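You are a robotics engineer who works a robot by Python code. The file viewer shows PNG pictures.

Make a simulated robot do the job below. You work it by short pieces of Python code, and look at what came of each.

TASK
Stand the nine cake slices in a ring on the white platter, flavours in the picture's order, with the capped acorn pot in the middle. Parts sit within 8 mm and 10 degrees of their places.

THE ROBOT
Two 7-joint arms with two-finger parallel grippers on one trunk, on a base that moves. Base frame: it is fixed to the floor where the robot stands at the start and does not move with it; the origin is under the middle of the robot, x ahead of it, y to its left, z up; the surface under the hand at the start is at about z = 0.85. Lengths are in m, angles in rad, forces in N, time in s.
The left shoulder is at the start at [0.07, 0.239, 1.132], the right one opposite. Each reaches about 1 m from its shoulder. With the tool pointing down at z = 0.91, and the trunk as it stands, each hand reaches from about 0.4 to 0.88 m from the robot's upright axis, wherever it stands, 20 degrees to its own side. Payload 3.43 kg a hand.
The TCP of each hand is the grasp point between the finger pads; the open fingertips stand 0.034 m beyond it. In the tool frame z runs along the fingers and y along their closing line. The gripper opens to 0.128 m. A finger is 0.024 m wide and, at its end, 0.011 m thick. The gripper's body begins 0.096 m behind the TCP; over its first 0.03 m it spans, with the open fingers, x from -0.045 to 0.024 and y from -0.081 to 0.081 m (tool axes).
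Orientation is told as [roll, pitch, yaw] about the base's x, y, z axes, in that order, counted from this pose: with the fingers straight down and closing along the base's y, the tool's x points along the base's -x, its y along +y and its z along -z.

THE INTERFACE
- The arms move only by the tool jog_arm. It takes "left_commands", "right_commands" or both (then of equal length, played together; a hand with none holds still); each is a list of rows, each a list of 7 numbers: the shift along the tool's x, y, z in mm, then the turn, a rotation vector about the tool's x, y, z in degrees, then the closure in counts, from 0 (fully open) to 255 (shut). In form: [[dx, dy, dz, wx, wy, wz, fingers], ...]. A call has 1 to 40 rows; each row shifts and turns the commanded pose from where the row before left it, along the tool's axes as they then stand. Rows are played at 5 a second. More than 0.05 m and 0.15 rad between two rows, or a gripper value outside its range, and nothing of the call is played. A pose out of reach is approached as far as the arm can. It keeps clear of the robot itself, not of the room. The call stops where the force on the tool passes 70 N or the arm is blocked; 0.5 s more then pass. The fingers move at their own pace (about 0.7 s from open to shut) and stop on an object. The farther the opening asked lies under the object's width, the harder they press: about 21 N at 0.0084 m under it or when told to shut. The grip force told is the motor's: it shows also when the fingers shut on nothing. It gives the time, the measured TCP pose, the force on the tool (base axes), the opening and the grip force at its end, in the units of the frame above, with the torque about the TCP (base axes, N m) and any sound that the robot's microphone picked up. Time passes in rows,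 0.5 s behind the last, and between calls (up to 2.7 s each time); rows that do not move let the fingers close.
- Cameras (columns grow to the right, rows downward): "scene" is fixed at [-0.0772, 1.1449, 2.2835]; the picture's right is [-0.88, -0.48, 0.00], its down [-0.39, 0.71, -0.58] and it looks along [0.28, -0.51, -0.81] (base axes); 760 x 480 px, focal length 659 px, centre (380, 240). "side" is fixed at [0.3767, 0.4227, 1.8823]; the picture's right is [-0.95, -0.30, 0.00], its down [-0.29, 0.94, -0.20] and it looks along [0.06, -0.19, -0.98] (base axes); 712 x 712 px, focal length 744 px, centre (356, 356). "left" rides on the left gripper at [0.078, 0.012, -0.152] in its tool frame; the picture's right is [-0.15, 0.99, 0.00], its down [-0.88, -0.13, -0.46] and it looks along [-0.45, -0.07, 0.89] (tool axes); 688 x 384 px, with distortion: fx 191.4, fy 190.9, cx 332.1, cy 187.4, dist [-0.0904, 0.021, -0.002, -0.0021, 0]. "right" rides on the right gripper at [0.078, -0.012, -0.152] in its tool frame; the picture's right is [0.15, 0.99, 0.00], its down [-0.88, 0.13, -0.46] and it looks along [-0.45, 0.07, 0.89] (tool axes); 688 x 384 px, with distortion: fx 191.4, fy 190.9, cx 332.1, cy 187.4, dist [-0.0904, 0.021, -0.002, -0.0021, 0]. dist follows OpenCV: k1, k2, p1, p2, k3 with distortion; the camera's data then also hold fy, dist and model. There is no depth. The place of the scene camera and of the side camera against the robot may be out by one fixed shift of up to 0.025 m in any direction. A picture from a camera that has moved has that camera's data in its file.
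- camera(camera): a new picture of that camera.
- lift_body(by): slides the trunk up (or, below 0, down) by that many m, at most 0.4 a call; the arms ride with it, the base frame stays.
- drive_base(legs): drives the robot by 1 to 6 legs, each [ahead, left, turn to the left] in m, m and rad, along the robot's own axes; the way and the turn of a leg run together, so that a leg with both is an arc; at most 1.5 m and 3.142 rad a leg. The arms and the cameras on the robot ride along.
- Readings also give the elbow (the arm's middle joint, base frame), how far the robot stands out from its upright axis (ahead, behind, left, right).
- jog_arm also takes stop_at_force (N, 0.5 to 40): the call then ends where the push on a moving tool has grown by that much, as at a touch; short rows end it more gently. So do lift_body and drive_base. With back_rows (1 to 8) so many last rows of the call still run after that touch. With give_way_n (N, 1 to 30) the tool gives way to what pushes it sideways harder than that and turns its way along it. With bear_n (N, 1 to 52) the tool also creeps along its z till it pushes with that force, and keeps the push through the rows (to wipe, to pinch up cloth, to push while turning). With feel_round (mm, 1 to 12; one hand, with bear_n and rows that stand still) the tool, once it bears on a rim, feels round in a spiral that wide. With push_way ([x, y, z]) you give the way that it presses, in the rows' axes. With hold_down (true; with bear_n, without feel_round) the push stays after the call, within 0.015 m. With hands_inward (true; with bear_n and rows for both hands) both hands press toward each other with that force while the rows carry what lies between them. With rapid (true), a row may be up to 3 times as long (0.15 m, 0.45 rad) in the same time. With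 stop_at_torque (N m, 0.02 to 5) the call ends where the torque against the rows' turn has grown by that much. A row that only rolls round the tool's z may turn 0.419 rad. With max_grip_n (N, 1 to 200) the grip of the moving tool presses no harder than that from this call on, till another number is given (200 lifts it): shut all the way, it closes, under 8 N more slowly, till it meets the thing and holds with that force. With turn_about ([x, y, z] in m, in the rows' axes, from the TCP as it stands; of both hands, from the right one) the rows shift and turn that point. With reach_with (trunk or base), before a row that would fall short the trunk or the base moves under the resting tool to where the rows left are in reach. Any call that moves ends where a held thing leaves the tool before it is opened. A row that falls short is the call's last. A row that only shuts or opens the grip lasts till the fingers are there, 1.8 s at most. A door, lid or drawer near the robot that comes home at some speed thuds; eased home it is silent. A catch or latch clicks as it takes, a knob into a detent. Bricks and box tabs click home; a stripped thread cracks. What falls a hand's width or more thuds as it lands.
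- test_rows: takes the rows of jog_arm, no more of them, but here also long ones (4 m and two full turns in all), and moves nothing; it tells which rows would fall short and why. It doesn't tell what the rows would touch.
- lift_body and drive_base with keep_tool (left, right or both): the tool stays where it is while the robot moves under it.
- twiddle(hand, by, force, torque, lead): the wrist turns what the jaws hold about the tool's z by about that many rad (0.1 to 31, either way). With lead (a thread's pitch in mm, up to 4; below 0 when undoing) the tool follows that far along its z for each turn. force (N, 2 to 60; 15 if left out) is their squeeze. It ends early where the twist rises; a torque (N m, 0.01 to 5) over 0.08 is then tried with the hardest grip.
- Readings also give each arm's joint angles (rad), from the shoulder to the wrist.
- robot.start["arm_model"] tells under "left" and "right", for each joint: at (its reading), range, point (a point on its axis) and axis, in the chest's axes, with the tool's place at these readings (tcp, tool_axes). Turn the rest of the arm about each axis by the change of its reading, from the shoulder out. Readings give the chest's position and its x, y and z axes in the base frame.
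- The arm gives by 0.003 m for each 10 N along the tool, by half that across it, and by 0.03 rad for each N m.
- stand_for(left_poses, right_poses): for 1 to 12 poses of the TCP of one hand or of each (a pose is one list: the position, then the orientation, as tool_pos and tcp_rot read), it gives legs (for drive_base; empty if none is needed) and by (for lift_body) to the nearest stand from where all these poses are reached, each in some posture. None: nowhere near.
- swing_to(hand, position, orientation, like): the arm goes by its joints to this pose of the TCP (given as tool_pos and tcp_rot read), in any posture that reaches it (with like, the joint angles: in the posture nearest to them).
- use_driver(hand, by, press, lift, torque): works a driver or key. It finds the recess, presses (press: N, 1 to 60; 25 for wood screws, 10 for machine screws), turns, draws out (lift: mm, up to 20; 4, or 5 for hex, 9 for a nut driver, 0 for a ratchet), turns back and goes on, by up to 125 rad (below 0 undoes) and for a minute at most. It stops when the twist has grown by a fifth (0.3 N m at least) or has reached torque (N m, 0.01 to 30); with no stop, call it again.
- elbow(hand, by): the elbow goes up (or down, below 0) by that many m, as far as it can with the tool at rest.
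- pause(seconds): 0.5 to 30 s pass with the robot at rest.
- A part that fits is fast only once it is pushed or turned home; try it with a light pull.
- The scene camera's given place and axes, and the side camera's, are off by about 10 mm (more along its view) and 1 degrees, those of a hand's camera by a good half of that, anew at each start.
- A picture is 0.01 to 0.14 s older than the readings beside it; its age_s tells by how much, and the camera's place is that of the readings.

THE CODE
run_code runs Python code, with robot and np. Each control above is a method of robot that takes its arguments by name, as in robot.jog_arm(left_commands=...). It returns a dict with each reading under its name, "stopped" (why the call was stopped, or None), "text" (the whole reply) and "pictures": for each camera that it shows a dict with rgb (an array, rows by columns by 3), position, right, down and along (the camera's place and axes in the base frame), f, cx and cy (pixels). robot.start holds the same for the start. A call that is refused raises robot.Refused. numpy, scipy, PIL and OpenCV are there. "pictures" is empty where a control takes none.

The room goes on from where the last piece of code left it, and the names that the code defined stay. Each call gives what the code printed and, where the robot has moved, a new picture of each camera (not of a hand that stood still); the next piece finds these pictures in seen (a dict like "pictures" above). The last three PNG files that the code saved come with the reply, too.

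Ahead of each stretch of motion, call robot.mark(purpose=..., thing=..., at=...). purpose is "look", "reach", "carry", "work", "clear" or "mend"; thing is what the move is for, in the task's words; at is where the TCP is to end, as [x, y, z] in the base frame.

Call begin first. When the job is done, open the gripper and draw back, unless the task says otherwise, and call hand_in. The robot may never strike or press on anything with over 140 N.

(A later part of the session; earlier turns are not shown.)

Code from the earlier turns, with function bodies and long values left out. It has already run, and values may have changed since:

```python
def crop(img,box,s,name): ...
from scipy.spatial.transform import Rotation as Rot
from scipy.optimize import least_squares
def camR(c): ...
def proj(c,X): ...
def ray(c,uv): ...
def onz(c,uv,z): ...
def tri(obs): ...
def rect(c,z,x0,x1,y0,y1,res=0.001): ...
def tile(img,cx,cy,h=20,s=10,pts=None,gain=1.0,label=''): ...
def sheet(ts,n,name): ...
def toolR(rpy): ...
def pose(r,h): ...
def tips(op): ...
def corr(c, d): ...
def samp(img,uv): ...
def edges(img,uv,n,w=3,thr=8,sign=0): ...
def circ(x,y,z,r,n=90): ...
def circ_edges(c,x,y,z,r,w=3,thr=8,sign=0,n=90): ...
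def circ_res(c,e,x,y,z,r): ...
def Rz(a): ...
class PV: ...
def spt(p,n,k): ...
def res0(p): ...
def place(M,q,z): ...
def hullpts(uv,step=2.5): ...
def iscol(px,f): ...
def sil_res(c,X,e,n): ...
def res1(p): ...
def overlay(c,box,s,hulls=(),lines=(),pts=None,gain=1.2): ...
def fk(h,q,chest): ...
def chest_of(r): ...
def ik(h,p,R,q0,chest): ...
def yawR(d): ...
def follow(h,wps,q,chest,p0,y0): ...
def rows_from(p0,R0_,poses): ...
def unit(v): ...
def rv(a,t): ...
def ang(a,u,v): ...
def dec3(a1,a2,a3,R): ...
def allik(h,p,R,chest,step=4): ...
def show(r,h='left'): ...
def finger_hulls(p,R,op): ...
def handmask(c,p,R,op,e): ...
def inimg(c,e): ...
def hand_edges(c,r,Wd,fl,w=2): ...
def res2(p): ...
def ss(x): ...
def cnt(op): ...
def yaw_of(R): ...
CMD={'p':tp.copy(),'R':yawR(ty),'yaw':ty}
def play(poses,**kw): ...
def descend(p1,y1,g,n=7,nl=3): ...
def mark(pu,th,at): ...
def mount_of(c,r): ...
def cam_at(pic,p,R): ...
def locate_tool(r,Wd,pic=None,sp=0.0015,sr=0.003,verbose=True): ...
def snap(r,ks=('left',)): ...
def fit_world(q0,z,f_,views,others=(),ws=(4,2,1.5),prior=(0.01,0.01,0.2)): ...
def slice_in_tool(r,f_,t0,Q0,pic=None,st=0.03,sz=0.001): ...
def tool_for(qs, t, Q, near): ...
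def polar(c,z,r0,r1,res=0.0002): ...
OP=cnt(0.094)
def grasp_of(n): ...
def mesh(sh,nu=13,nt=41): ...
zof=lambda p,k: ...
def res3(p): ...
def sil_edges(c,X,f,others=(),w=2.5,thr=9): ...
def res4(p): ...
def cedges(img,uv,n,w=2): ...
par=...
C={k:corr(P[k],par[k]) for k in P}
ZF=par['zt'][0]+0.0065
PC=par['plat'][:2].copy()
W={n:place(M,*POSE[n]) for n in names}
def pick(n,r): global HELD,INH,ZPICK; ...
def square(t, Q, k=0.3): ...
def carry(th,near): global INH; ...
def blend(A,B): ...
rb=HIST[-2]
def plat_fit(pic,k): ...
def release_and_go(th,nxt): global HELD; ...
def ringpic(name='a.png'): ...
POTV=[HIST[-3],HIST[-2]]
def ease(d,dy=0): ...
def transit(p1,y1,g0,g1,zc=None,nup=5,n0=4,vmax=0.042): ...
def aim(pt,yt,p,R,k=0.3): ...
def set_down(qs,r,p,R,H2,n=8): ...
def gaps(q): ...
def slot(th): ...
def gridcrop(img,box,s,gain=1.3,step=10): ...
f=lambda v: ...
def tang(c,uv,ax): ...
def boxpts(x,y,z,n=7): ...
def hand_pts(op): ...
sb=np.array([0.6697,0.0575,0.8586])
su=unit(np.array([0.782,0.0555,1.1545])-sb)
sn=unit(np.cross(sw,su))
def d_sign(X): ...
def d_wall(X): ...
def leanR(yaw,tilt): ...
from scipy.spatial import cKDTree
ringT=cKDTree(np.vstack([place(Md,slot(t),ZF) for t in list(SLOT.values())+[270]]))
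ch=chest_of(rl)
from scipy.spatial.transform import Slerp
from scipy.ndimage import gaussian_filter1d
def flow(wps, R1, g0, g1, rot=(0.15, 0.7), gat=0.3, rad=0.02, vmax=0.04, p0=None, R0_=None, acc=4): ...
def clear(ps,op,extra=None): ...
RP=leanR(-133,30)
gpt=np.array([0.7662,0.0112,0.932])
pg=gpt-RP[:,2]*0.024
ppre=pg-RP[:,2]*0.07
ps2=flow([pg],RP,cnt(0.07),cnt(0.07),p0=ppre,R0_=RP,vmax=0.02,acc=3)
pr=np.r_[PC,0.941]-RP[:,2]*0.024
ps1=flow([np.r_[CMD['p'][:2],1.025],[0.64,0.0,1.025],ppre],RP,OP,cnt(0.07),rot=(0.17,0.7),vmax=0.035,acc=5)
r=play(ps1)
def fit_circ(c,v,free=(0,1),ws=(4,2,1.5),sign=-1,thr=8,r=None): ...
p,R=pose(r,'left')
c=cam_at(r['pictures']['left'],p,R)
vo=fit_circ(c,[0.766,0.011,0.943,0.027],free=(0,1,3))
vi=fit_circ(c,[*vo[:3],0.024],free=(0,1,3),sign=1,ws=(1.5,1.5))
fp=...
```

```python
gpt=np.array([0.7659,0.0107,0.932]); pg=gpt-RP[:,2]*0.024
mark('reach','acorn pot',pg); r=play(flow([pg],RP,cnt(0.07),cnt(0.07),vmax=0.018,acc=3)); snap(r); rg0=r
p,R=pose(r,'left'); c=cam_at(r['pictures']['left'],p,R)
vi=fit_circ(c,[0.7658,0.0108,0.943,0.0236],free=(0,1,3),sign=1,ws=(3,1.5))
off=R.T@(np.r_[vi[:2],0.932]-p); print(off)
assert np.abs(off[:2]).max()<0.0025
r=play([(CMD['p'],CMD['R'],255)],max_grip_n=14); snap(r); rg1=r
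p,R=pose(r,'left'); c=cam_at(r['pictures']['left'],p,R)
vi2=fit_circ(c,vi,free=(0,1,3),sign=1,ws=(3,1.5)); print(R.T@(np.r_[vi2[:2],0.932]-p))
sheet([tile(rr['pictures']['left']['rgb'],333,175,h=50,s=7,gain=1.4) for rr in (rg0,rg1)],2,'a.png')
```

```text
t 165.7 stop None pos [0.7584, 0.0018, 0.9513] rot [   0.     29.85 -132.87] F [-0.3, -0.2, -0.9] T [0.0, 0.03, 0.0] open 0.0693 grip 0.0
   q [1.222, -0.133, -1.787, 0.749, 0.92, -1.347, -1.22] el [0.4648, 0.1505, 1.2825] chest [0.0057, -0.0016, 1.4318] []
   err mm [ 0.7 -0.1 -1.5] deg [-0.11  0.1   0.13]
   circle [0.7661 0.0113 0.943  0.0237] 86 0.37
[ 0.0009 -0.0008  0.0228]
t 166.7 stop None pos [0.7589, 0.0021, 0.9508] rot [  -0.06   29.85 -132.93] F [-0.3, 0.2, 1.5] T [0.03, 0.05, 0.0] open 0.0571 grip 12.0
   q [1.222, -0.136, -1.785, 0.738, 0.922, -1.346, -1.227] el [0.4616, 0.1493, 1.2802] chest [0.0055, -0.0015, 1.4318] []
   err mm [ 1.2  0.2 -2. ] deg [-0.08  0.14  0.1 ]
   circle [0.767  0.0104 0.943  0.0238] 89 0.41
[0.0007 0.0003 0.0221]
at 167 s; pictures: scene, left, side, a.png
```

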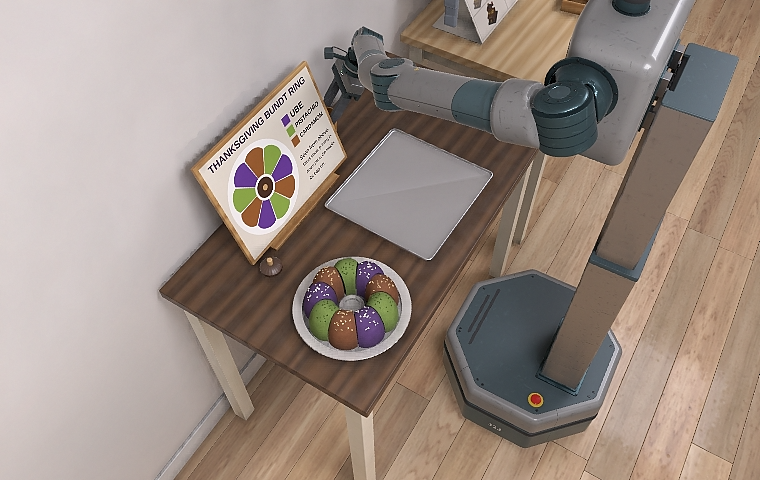

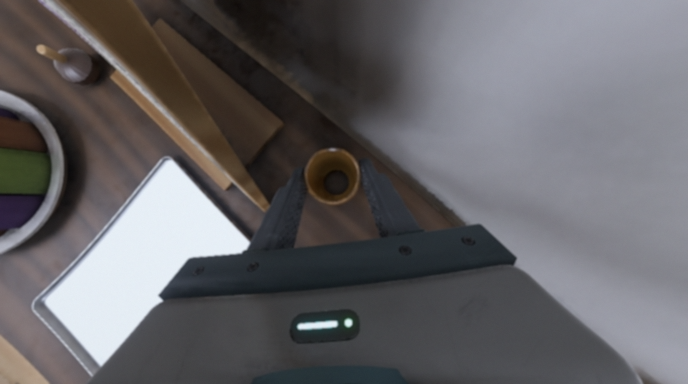

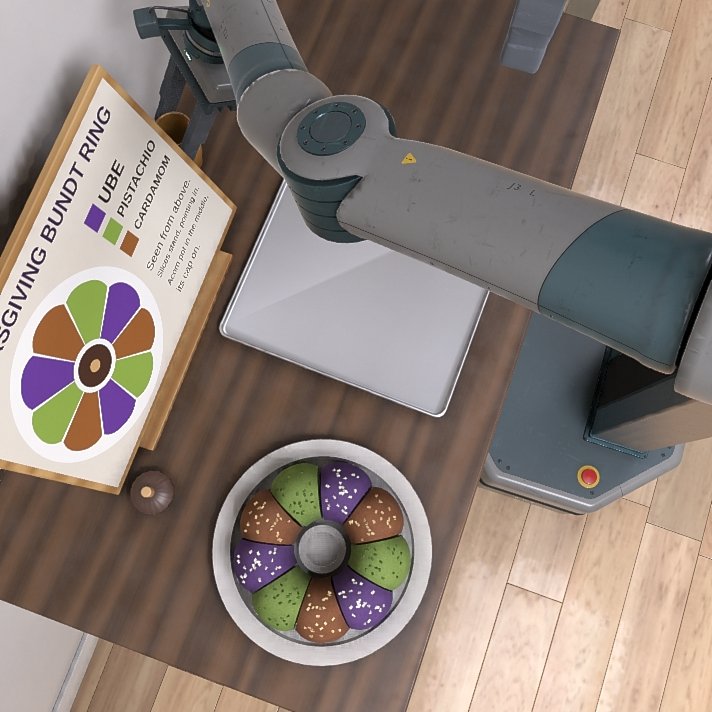

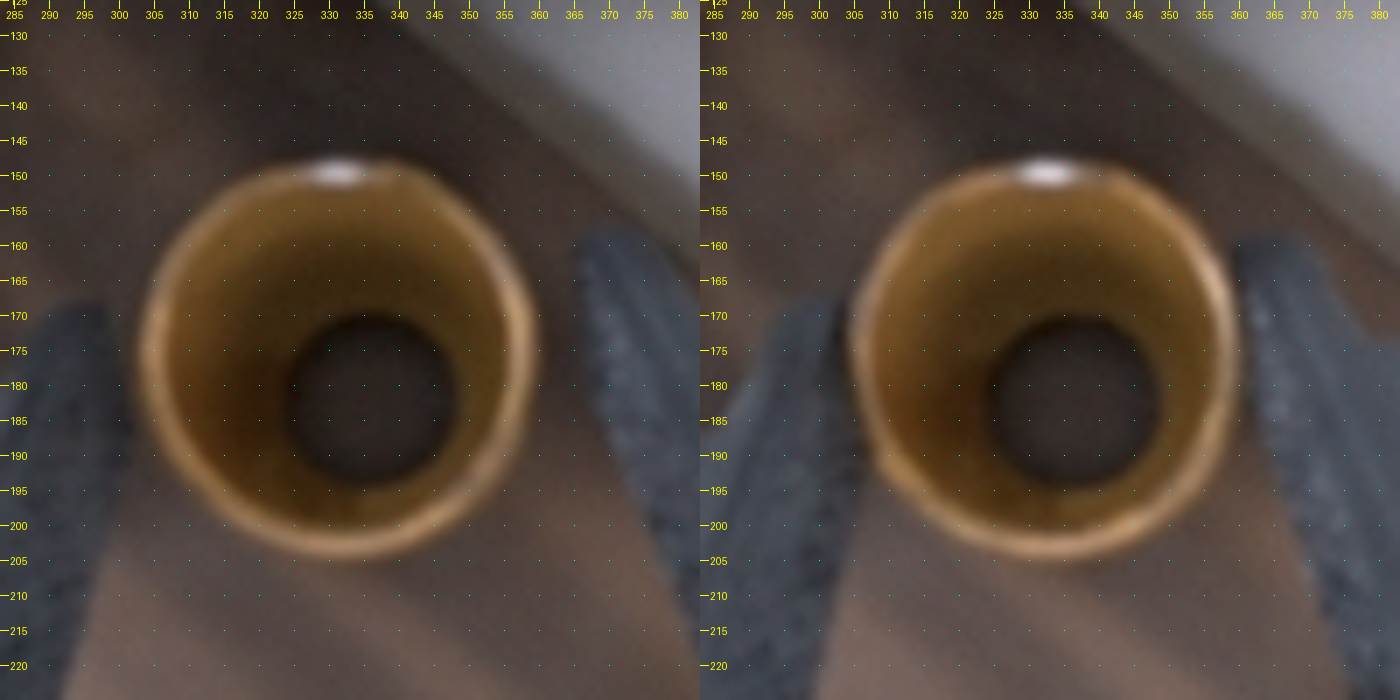

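```python
vb=fit_circ(c,[*vi2[:2],0.851,0.0165],free=(0,1,3),sign=1,ws=(3,1.5),thr=1.5)
FOOT=R.T@(np.r_[vb[:2],0.85]-p); RIM=R.T@(vi2[:3]-p); print(FOOT,RIM,RP@FOOT,RP@RIM)
potpts=(np.vstack([circ(*vi2[:2],z,rr,24) for z,rr in((0.85,0.021),(0.875,0.0265),(0.905,0.029),(0.925,0.0285),(0.943,0.027))])-p)@R
ph=np.r_[PC,ZF]-RP@FOOT; print(ph)
ps=flow([pg+[-0.018,-0.03,0.05],[0.64,-0.01,1.05],np.r_[ph[:2],1.068]],RP,255,255,vmax=0.033,acc=5)
print(len(ps),clear(ps,0.057,potpts)); t=robot.test_rows(left_commands=rows_from(CMD['p'],CMD['R'],ps))['text']; print(t)
assert min(clear(ps,0.057,potpts))>=10 and 'every row' in t
mark('carry','acorn pot',ph); r=play(ps); snap(r,('left','side','scene')); rh=r
p,R=locate_tool(r,W); p2,R2=locate_tool(r,{},sr=0.002)
crop(r['pictures']['left']['rgb'],(240,85,440,265),6,'a.png')
```

```text
circle [0.7667 0.0113 0.851  0.0184] 90 0.18
[-0.0398 -0.0005  0.0934] [0.0062 0.0003 0.0126] [ 0.008   0.0093 -0.1008] [ 0.0082  0.0083 -0.0078]
[0.3905 0.4737 0.9601]
27 [16, 18, 21, 29, 33, 39, 44, 51, 53, 64, 79, 94, 109, 124, 139, 154, 127, 97, 69, 44, 25, 20, 22, 31, 41, 46, 46]
every row is in reach
t 173.0 stop None pos [0.3919, 0.4767, 1.0661] rot [   0.     29.68 -132.93] F [0.0, 0.0, -1.2] T [-0.02, 0.04, 0.01] open 0.0571 grip 12.7
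   q [1.396, 1.431, -2.023, 2.477, 0.559, -1.456, -1.059] el [0.155, 0.6585, 1.4042] chest [0.0048, 0.002, 1.4335] []
   err mm [ 1.4  3.  -1.9] deg [-0.23  0.22  0.07]
   tool vs reading mm [-0.5 -1.2  1.2] deg [0.2  0.09 0.4 ] rms 0.62 n 222  vs cmd [ 0.8  1.8 -0.7]
   tool vs reading mm [-0.6 -0.2  0.6] deg [-0.    0.01  0.  ] rms 0.12 n 56  vs cmd [ 0.8  2.8 -1.3]
at 173 s; pictures: scene, left, side, a.png
```

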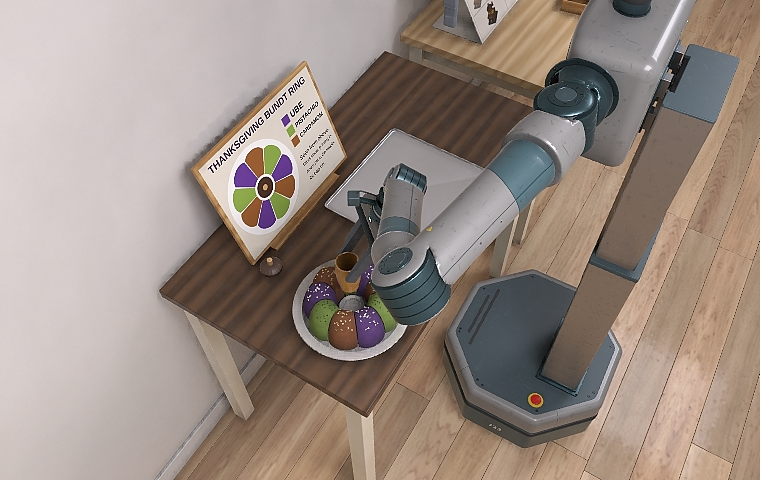

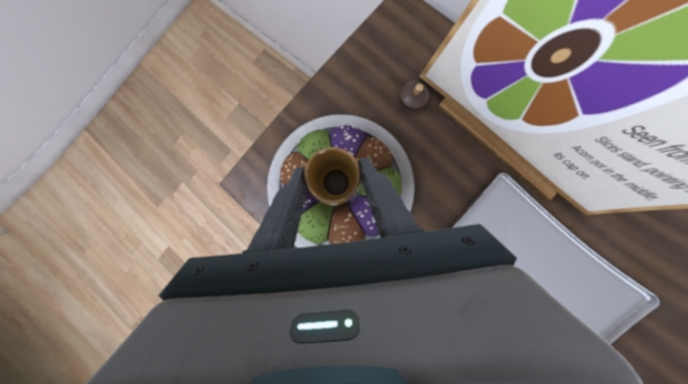

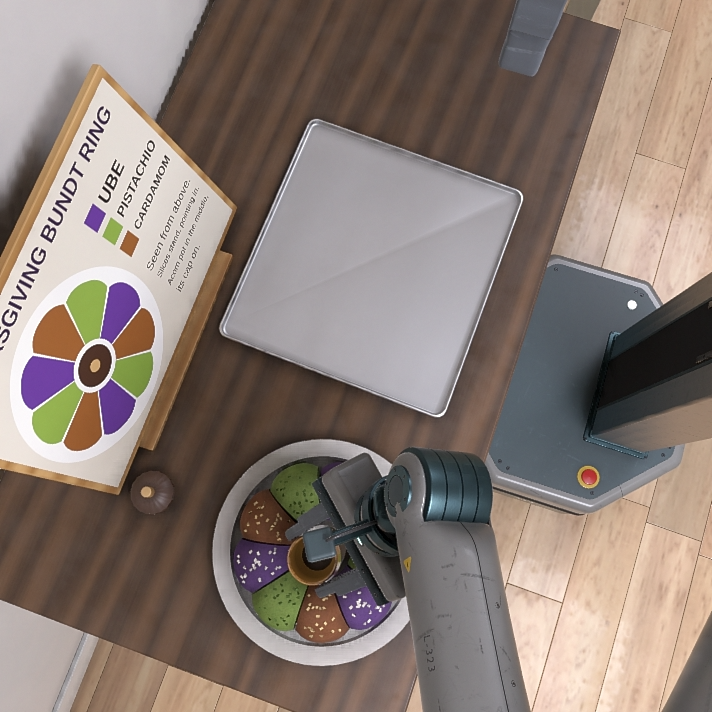

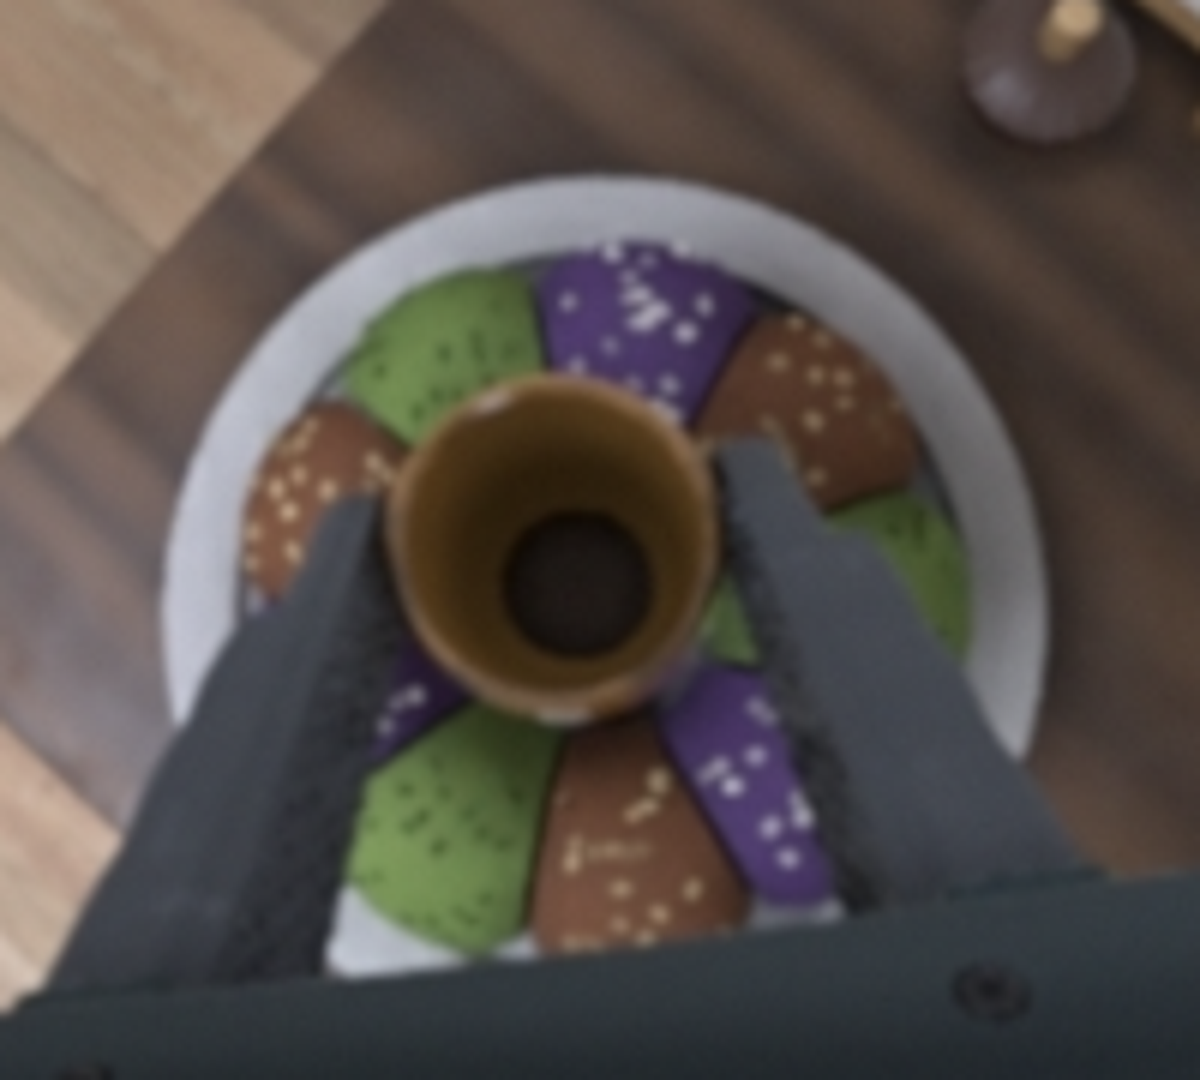

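```python
def foot_now(r):
    p,R=locate_tool(r,{},sr=0.002); c=cam_at(r['pictures']['left'],p,R)
    f=p+R@FOOT; vb=fit_circ(c,[f[0],f[1],f[2]+0.001,0.0184],free=(0,1,3),sign=1,ws=(2,1.5),thr=1.5)
    g=p+R@RIM; vt=fit_circ(c,[*g,0.0238],free=(0,1,3),sign=1,ws=(1.5,1.5),thr=5)
    print('   foot off mm',np.round((vb[:2]-PC)*1000,1),'height',round((f[2]-ZF)*1000,1),'rim off',np.round((vt[:2]-PC)*1000,1)); return vb,vt
tg=ph+[-0.0005,-0.0015,0.016]
mark('carry','acorn pot',ph); r=play(flow([tg],RP,255,255,vmax=0.02,acc=3)); snap(r,('left','side')); vb,vt=foot_now(r)
plat_fit(r['pictures']['side'],'side')
cs=corr(rb['pictures']['side'],par['side']); print('socket',(fit_circ(corr(POTV[0]['pictures']['side'],par['side']),[*PC,0.868,0.0225],free=(0,1,3),sign=1,ws=(1.5,1.5),thr=3)[:2]-PC)*1000)
```

```text
t 174.9 stop None pos [0.3901, 0.4722, 0.9745] rot [   0.     29.68 -132.93] F [0.7, -0.1, -1.9] T [0.0, 0.01, 0.0] open 0.0571 grip 11.9
   q [1.251, 1.293, -2.147, 2.321, 0.36, -1.344, -0.878] el [0.2003, 0.644, 1.3739] chest [0.0051, 0.0019, 1.4333] []
   err mm [ 0.1 -0.  -1.6] deg [-0.23  0.22  0.07]
   tool vs reading mm [-0.2  0.3  1.2] deg [0.01 0.   0.  ] rms 0.14 n 63  vs cmd [-0.2  0.3 -0.3]
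   circle [0.3978 0.4814 0.8759 0.0182] 90 0.1
   circle [0.3985 0.4815 0.9679 0.0236] 85 0.37
   foot off mm [-0.7 -1.6] height 15.6 rim off [-0.  -1.6]
   platter side [-0.2 -0.3] 131
   circle [0.3984 0.4827 0.868  0.0222] 89 0.33
socket [-0.1875 -0.2998]
at 175 s; pictures: scene, left, side
```

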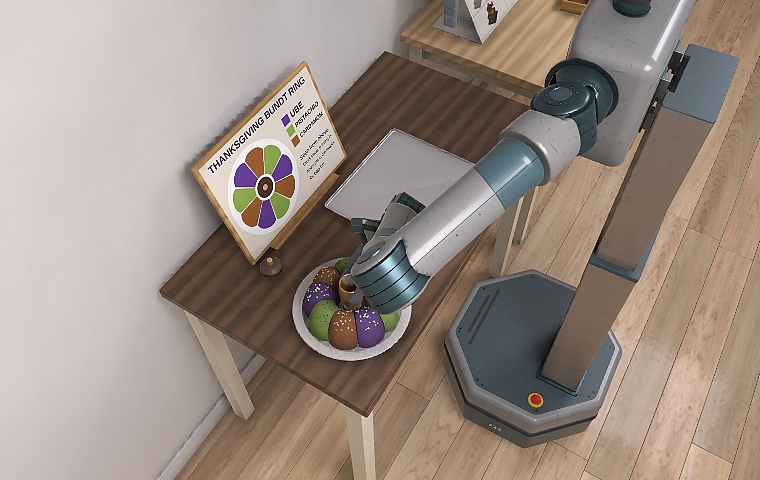

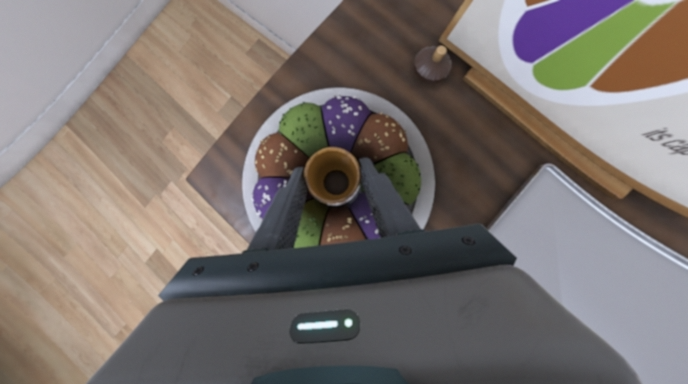

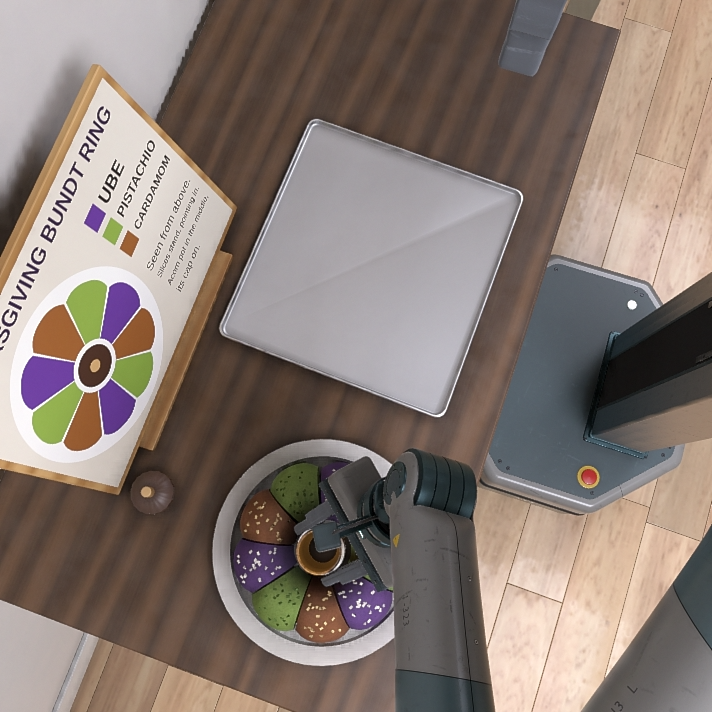

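```python
p0=CMD['p'].copy(); d=np.array([0.0007,0.0016,0])
ps=[(p0+d-[0,0,z/1000],RP,255) for z in (1,3,5,7,9,11,13,14.5,15.5,16.5,17.5,18.5,19.5)]
mark('carry','acorn pot',ph); r=play(ps,stop_at_force=3.5); snap(r,('left','side')); vb,vt=foot_now(r); print(ph)
```

```text
t 177.4 stop stopped in row 10 (left hand): the force on the tool changed by as much as was asked; the commanded pose now lies on the row's line, as far along as the tool got pos [0.3921, 0.4758, 0.9607] rot [   0.     29.68 -133.04] F [0.8, 0.1, -1.5] T [-0.06, 0.05, 0.01] open 0.0571 grip 12.4
   q [1.225, 1.278, -2.149, 2.286, 0.34, -1.318, -0.864] el [0.2045, 0.6429, 1.3651] chest [0.0052, 0.0021, 1.4333] []
   err mm [1.4 2.  4.1] deg [-0.23  0.22 -0.04]
   tool vs reading mm [-0.9 -0.6  0.6] deg [-0.01  0.01  0.  ] rms 0.13 n 63  vs cmd [0.5 1.4 4.7]
   circle [0.3992 0.4841 0.8615 0.0182] 90 0.09
   circle [0.3999 0.4842 0.9535 0.0235] 86 0.36
   foot off mm [0.6 1. ] height 1.2 rim off [1.3 1.1]
[0.3905 0.4737 0.9601]
at 177 s; pictures: scene, left, side
```

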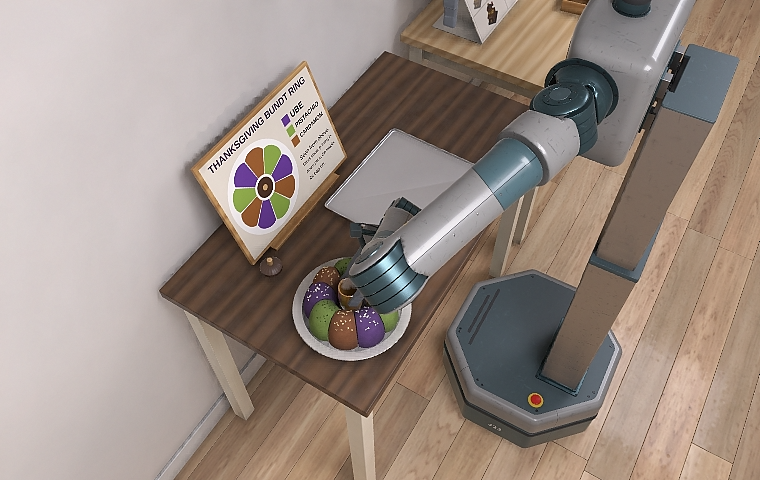

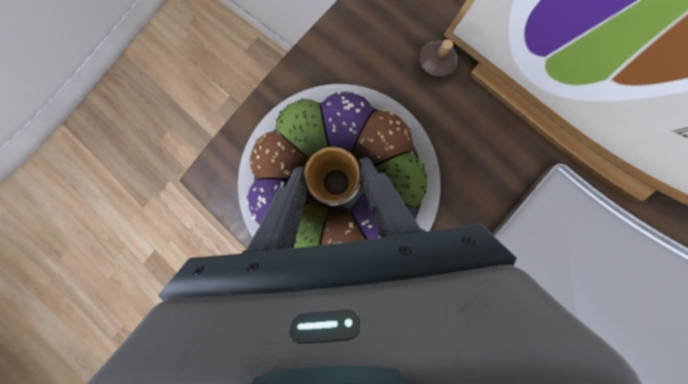

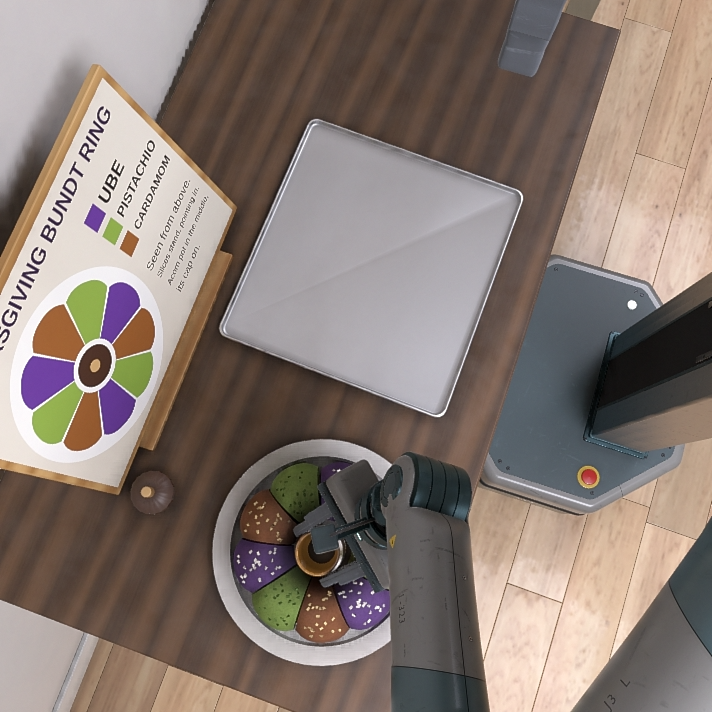

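```python
rpot=r
CMD['p'][2]=0.961
kt=tri([(C['side'],(146.2,491.8)),(C['scene'],(269.4,259.7)),(C['left'],(337.3,225.3))]); kb=tri([(C['side'],(149.2,492)),(C['scene'],(270.3,263.2)),(C['left'],(337.2,220.7))]); print(kt,kb)
RC=yawR(-100); cg=np.r_[(kt[0][:2]+kb[0][:2])/2,kb[0][2]+0.0025+0.034]
ps=flow([CMD['p']+[0,0,0.06],[0.52,0.484,1.025],cg+[0,0,0.075],cg+[0,0,0.04]],RC,cnt(0.065),cnt(0.032),rot=(0.17,0.75),gat=0.35,rad=0.014,vmax=0.033,acc=4)
print(len(ps),clear(ps,0.065),clear([(cg,RC,0)],0.032)); t=robot.test_rows(left_commands=rows_from(CMD['p'],CMD['R'],ps+[(cg,RC,0)]))['text']; print(t)
potT=cKDTree(np.vstack([circ(*vt[:2],z,rr,120) for z,rr in zip(np.linspace(0.91,0.9535,30),np.linspace(0.029,0.027,30))]))
print([round(1000*potT.query(a+hand_pts(0.065)['fing']@B.T)[0].min()) for a,B,g in ps[:8]])
assert 'every row' in t and min(clear(ps,0.065)[3:])>12
mark('clear','acorn pot',CMD['p']); r=play([(CMD['p'],CMD['R'],cnt(0.065))])
mark('reach','cap of the acorn pot',cg); r=play(ps); CMD['yaw']=-100; snap(r,('left','side','scene'))
```

```text
(array([0.6393, 0.4827, 0.8944]), [array([-0.2, -0. ]), array([ 0.1, -0.1]), array([ 0.1, -0.1])]) (array([0.6397, 0.4826, 0.8771]), [array([ 0.2, -0. ]), array([0. , 0.2]), array([-0.1,  0.2])])
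19 [4, 8, 18, 35, 44, 45, 44, 48, 46, 45, 44, 49, 59, 66, 44, 29, 22, 19, 19] [20]
every row is in reach
[4, 4, 5, 18, 30, 32, 32, 35]
t 178.0 stop None pos [0.3917, 0.4754, 0.9607] rot [   0.11   30.14 -132.87] F [-0.8, -0.5, -0.3] T [-0.02, -0.01, 0.01] open 0.0651 grip 0.0
   q [1.218, 1.276, -2.149, 2.286, 0.326, -1.323, -0.855] el [0.2069, 0.6426, 1.3624] chest [0.0048, 0.0017, 1.4333] []
   err mm [ 1.   1.6 -0.3] deg [ 0.03 -0.17  0.07]
t 182.1 stop None pos [0.6392, 0.4841, 0.9551] rot [  -0.17   -0.06 -100.04] F [-0.6, 0.3, -0.1] T [0.03, -0.01, -0.02] open 0.0322 grip 0.0
   q [1.319, 0.908, -1.847, 1.253, 1.566, -1.072, -1.379] el [0.3443, 0.5571, 1.3546] chest [0.006, 0.0034, 1.4351] []
   err mm [-0.3  1.4  1.5] deg [-0.03  0.18 -0.04]
at 182 s; pictures: scene, left, side
```

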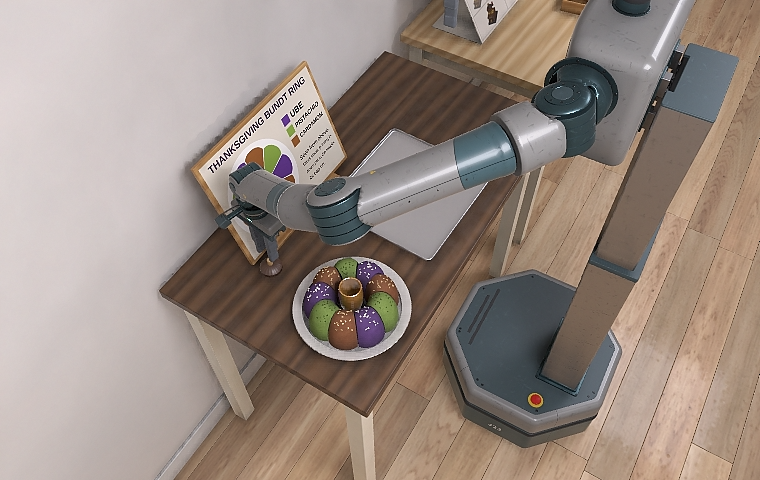

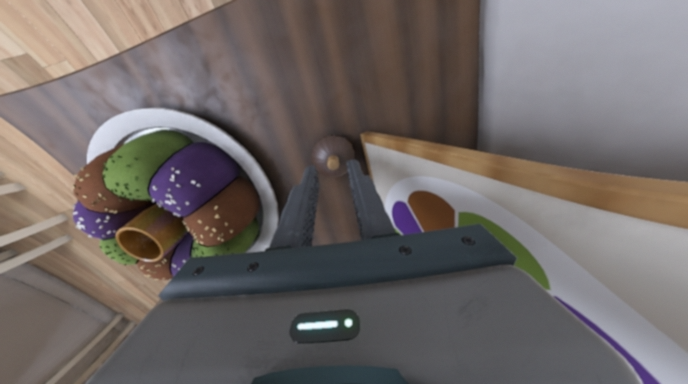

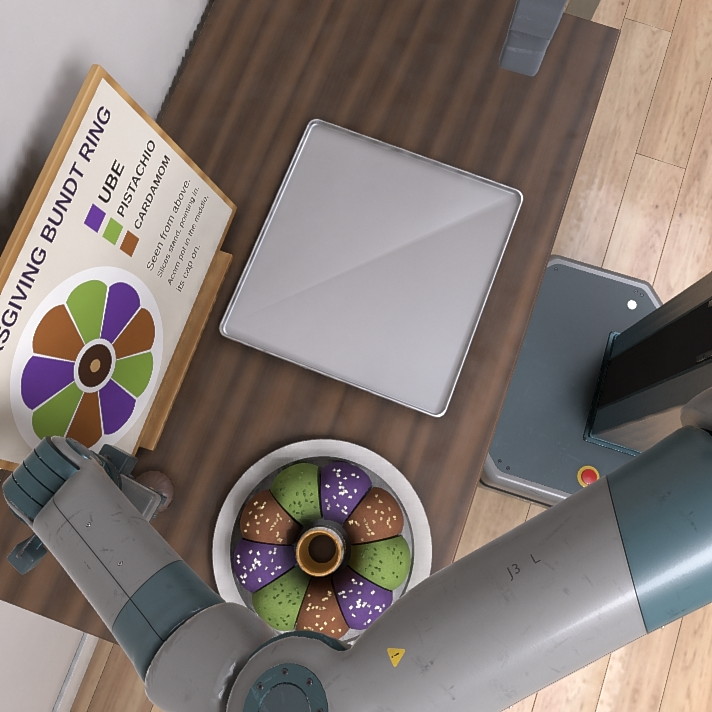

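```python
rc0=r; cs=corr(r['pictures']['side'],par['side'])
ZR=ZF+0.0935
mo=fit_circ(cs,[*PC,ZR,0.0238],free=(0,1,3),sign=1,ws=(2,1.5)); mo2=fit_circ(cs,[*PC,ZR,0.027],free=(0,1,3),sign=-1,ws=(2,1.5)); mb=fit_circ(cs,[*PC,ZF+0.001,0.0184],free=(0,1,3),sign=1,ws=(1.5,1.5),thr=1.5)
print((mo[:2]-PC)*1000,(mo2[:2]-PC)*1000,(mb[:2]-PC)*1000)
p,R=pose(r,'left'); p=(p+CMD['p'])/2; c=cam_at(r['pictures']['left'],p,R)
a=overlay(c,(300,125,370,195),10,[],[circ(*cg[:2],0.8944,0.007),circ(*cg[:2],0.877,0.007),circ(*cg[:2],0.865,0.029)],gain=1.4)
b=overlay(cs,(285,515,355,585),10,[],[circ(*mo),circ(*mo2),circ(*mb)],gain=1.4)
sheet([np.array(a),np.array(b)],2,'a.png')
```

```text
circle [0.3985 0.4833 0.9528 0.024 ] 90 0.2
   circle [0.3985 0.483  0.9528 0.0276] 61 0.46
   circle [0.3987 0.4826 0.8603 0.0185] 80 0.32
[-0.1033  0.2926] [-0.087  -0.0318] [ 0.1196 -0.3905]
at 182 s; pictures: a.png
```

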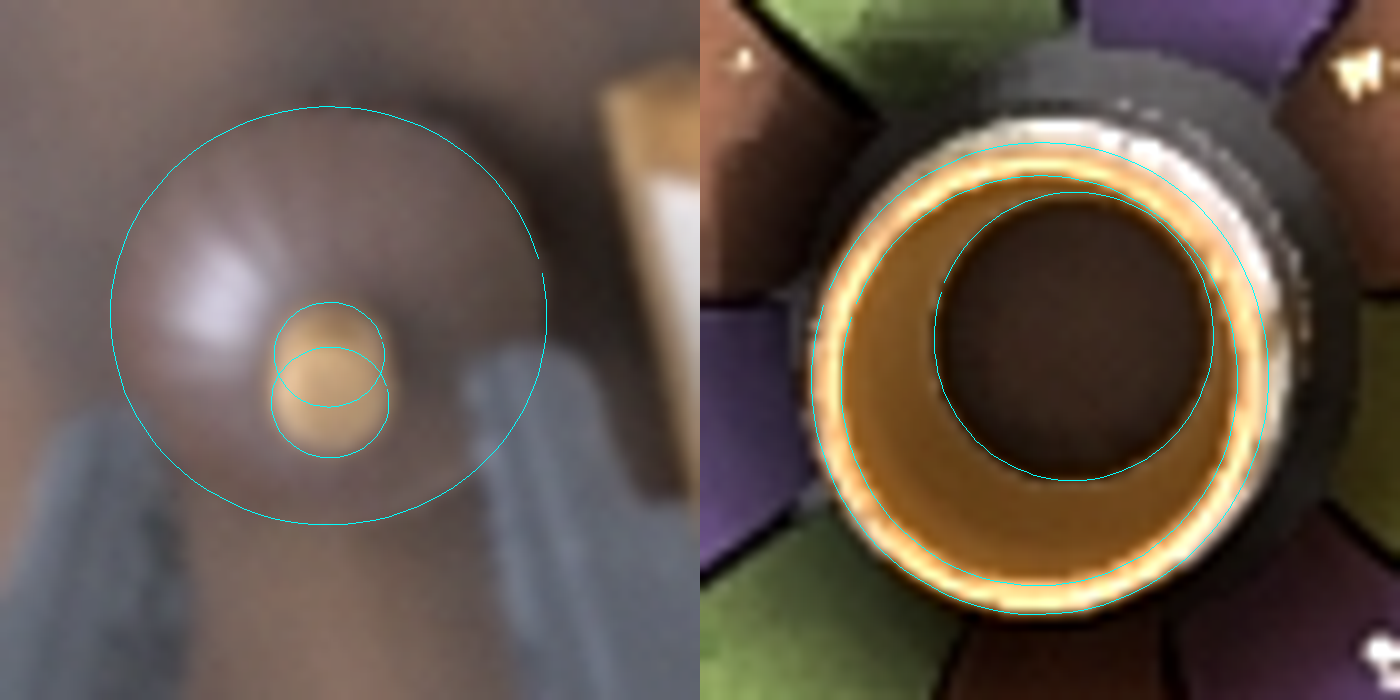

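```python
def knob_uv(r,uv0,h=16):
    im=r['pictures']['left']['rgb'].astype(float); x0,y0=int(uv0[0])-h,int(uv0[1])-h; s=im[y0:y0+2*h,x0:x0+2*h]
    w=s[...,0]-s[...,2]; w=(w>0.55*w.max())*1.0; yy,xx=np.mgrid[:2*h,:2*h]
    return np.array([(w*xx).sum()/w.sum()+x0+0.5,(w*yy).sum()/w.sum()+y0+0.5]),w.sum()
ca=cg-[0,0.0006,0.0003]
mark('reach','cap of the acorn pot',ca); r=play(descend(ca,-100,cnt(0.032),n=4,nl=2)); snap(r); rc1=r
p,R=pose(r,'left'); c=cam_at(r['pictures']['left'],p,R); uv,n=knob_uv(r,proj(c,np.r_[cg[:2],0.886])[0]); off=R.T@(onz(c,uv,0.8865)[0]-p); print(uv,n,off)
assert np.abs(off[:2]).max()<0.003 and 80<n<260
r=play([(CMD['p'],CMD['R'],255)],max_grip_n=12); snap(r); rc2=r
sheet([tile(rr['pictures']['left']['rgb'],333,170,h=40,s=9,gain=1.5) for rr in (rc1,rc2)],2,'a.png')
```

```text
t 183.3 stop None pos [0.6404, 0.4837, 0.9142] rot [  -0.17   -0.06 -100.04] F [0.4, 0.3, -0.8] T [0.02, 0.0, -0.02] open 0.0322 grip 0.0
   q [1.264, 0.859, -1.868, 1.164, 1.587, -1.004, -1.415] el [0.3566, 0.5419, 1.3365] chest [0.0063, 0.0024, 1.432] []
   err mm [0.9 1.6 0.9] deg [-0.03  0.18 -0.04]
[332.3057 176.0371] 175.0 [-0.0004 -0.0005  0.0277]
t 184.8 stop None pos [0.6404, 0.484, 0.9137] rot [  -0.06   -0.06 -100.04] F [0.1, -0.2, -0.2] T [0.02, 0.0, 0.0] open 0.013 grip 12.4
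   q [1.262, 0.86, -1.864, 1.164, 1.587, -1.004, -1.415] el [0.3536, 0.5451, 1.3313] chest [0.0062, 0.0025, 1.432] []
   err mm [0.9 1.9 0.4] deg [-0.05  0.07 -0.04]
at 185 s; pictures: scene, left, side, a.png
```

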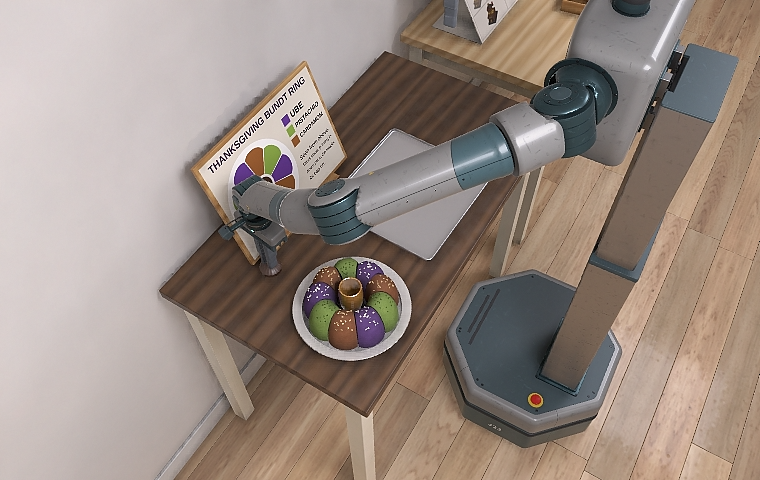

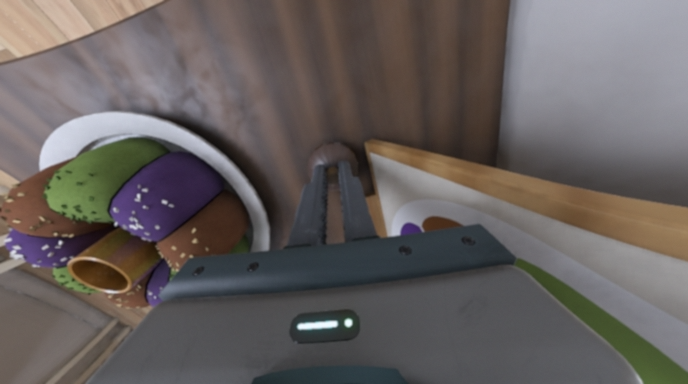

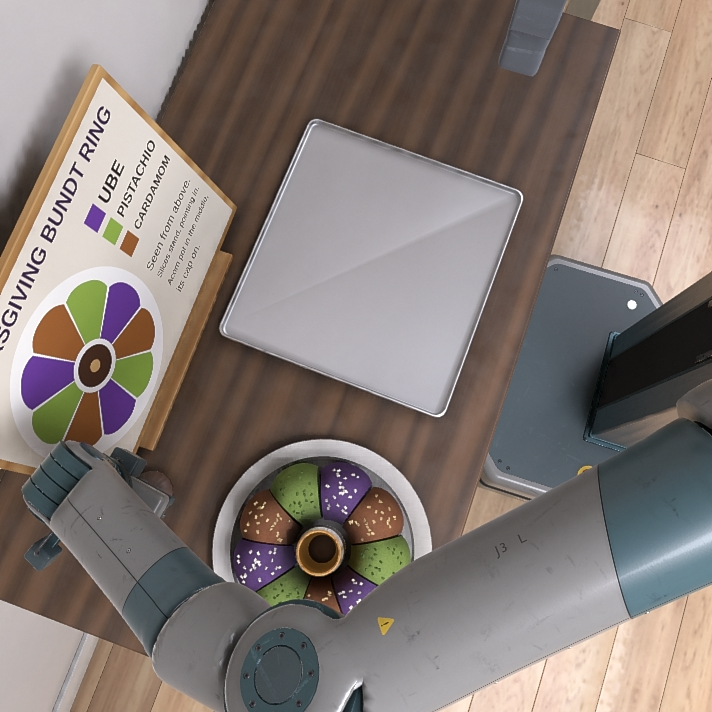

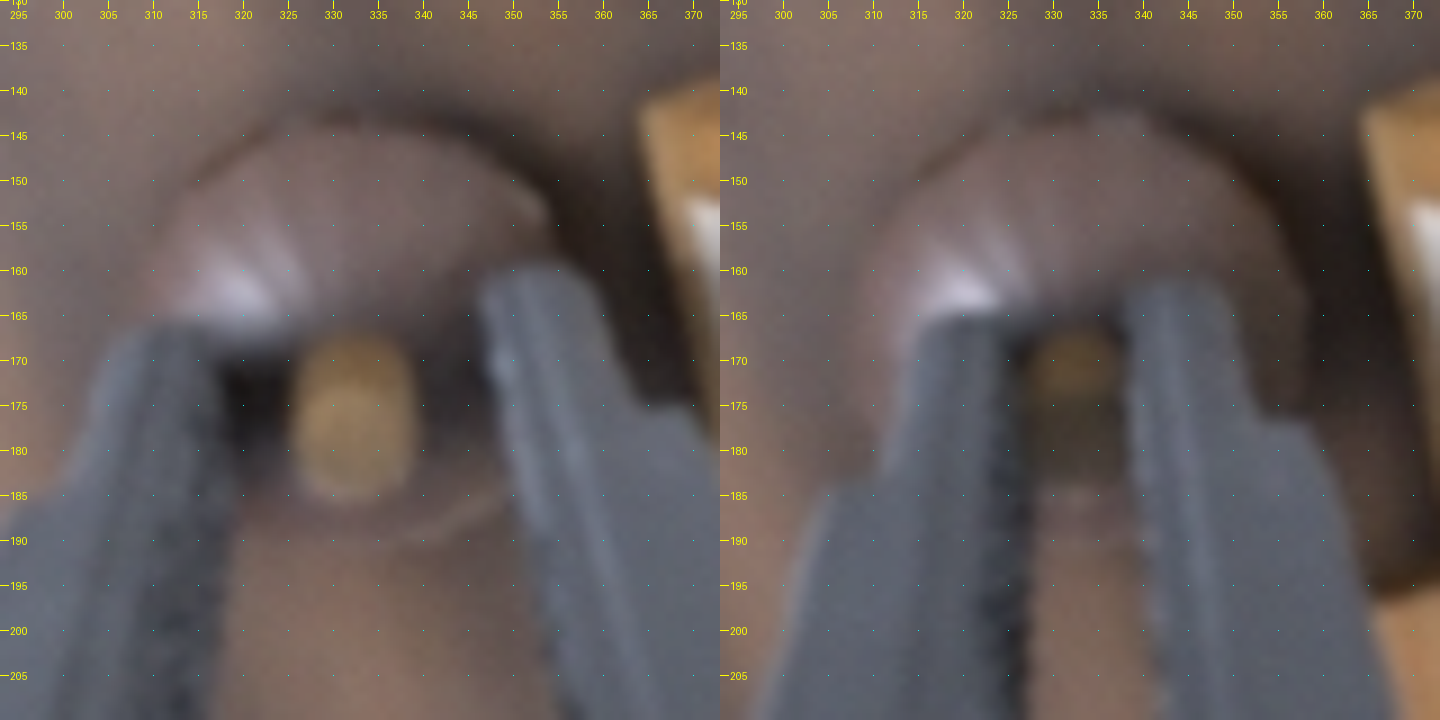

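```python
hv=np.r_[mo[:2]-[0,0.0005],1.026]
ps=flow([ca+[-0.008,0,0.05],[0.56,0.483,1.04],np.r_[hv[:2]+[0.012,0],1.052],hv],RC,255,255,rad=0.016,vmax=0.033,acc=4)
cappts=np.vstack([circ(0,0,0.064,0.024,24),circ(0,0,0.052,0.03,24)])
print(len(ps),clear(ps,0.013,cappts),[round(1000*potT.query(a+cappts@B.T)[0].min()) for a,B,g in ps[-7:]]); t=robot.test_rows(left_commands=rows_from(CMD['p'],CMD['R'],ps))['text']; assert 'every row' in t
mark('carry','cap of the acorn pot',hv-[0,0,0.02]); r=play(ps); snap(r,('left','side','scene')); rc3=r
p,R=locate_tool(r,{},sr=0.002); print((p-np.r_[mo[:2],0])*1000); p2,R2=locate_tool(r,W); print((p2-np.r_[mo[:2],0])*1000)
c=cam_at(r['pictures']['left'],p,R); cc=p+R@[0,0,0.0487]
a=overlay(c,(290,115,380,205),8,[],[circ(*cc,0.029),circ(*mo2),circ(*mo)],gain=1.4)
b=overlay(corr(r['pictures']['scene'],par['scene']),(325,255,385,315),12,[],[circ(*cc,0.029),circ(*mo2)],gain=1.4)
sheet([np.array(a),np.array(b)],2,'a.png')
```

```text
15 [13, 18, 28, 48, 73, 64, 57, 45, 37, 39, 41, 47, 44, 41, 41] [59, 37, 32, 29, 17, 10, 9]
t 188.2 stop None pos [0.3976, 0.484, 1.0262] rot [   0.11   -0.17 -100.04] F [-0.9, -0.3, -1.4] T [-0.01, 0.02, -0.03] open 0.013 grip 12.3
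   q [1.386, 1.454, -1.892, 2.119, 1.269, -1.155, -1.016] el [0.147, 0.6614, 1.409] chest [0.0044, 0.0018, 1.4339] []
   err mm [-0.9  1.2  0.2] deg [-0.19 -0.08 -0.04]
   tool vs reading mm [0.9 0.1 1. ] deg [ 0.01 -0.02  0.  ] rms 0.15 n 80  vs cmd [0.  1.3 1.2]
[   0.0135    0.7883 1027.2232]
   tool vs reading mm [1.5 0.6 0.5] deg [-0.13  0.15  0.28] rms 0.55 n 395  vs cmd [0.6 1.8 0.7]
[   0.6161    1.2983 1026.7115]
at 188 s; pictures: scene, left, side, a.png
```

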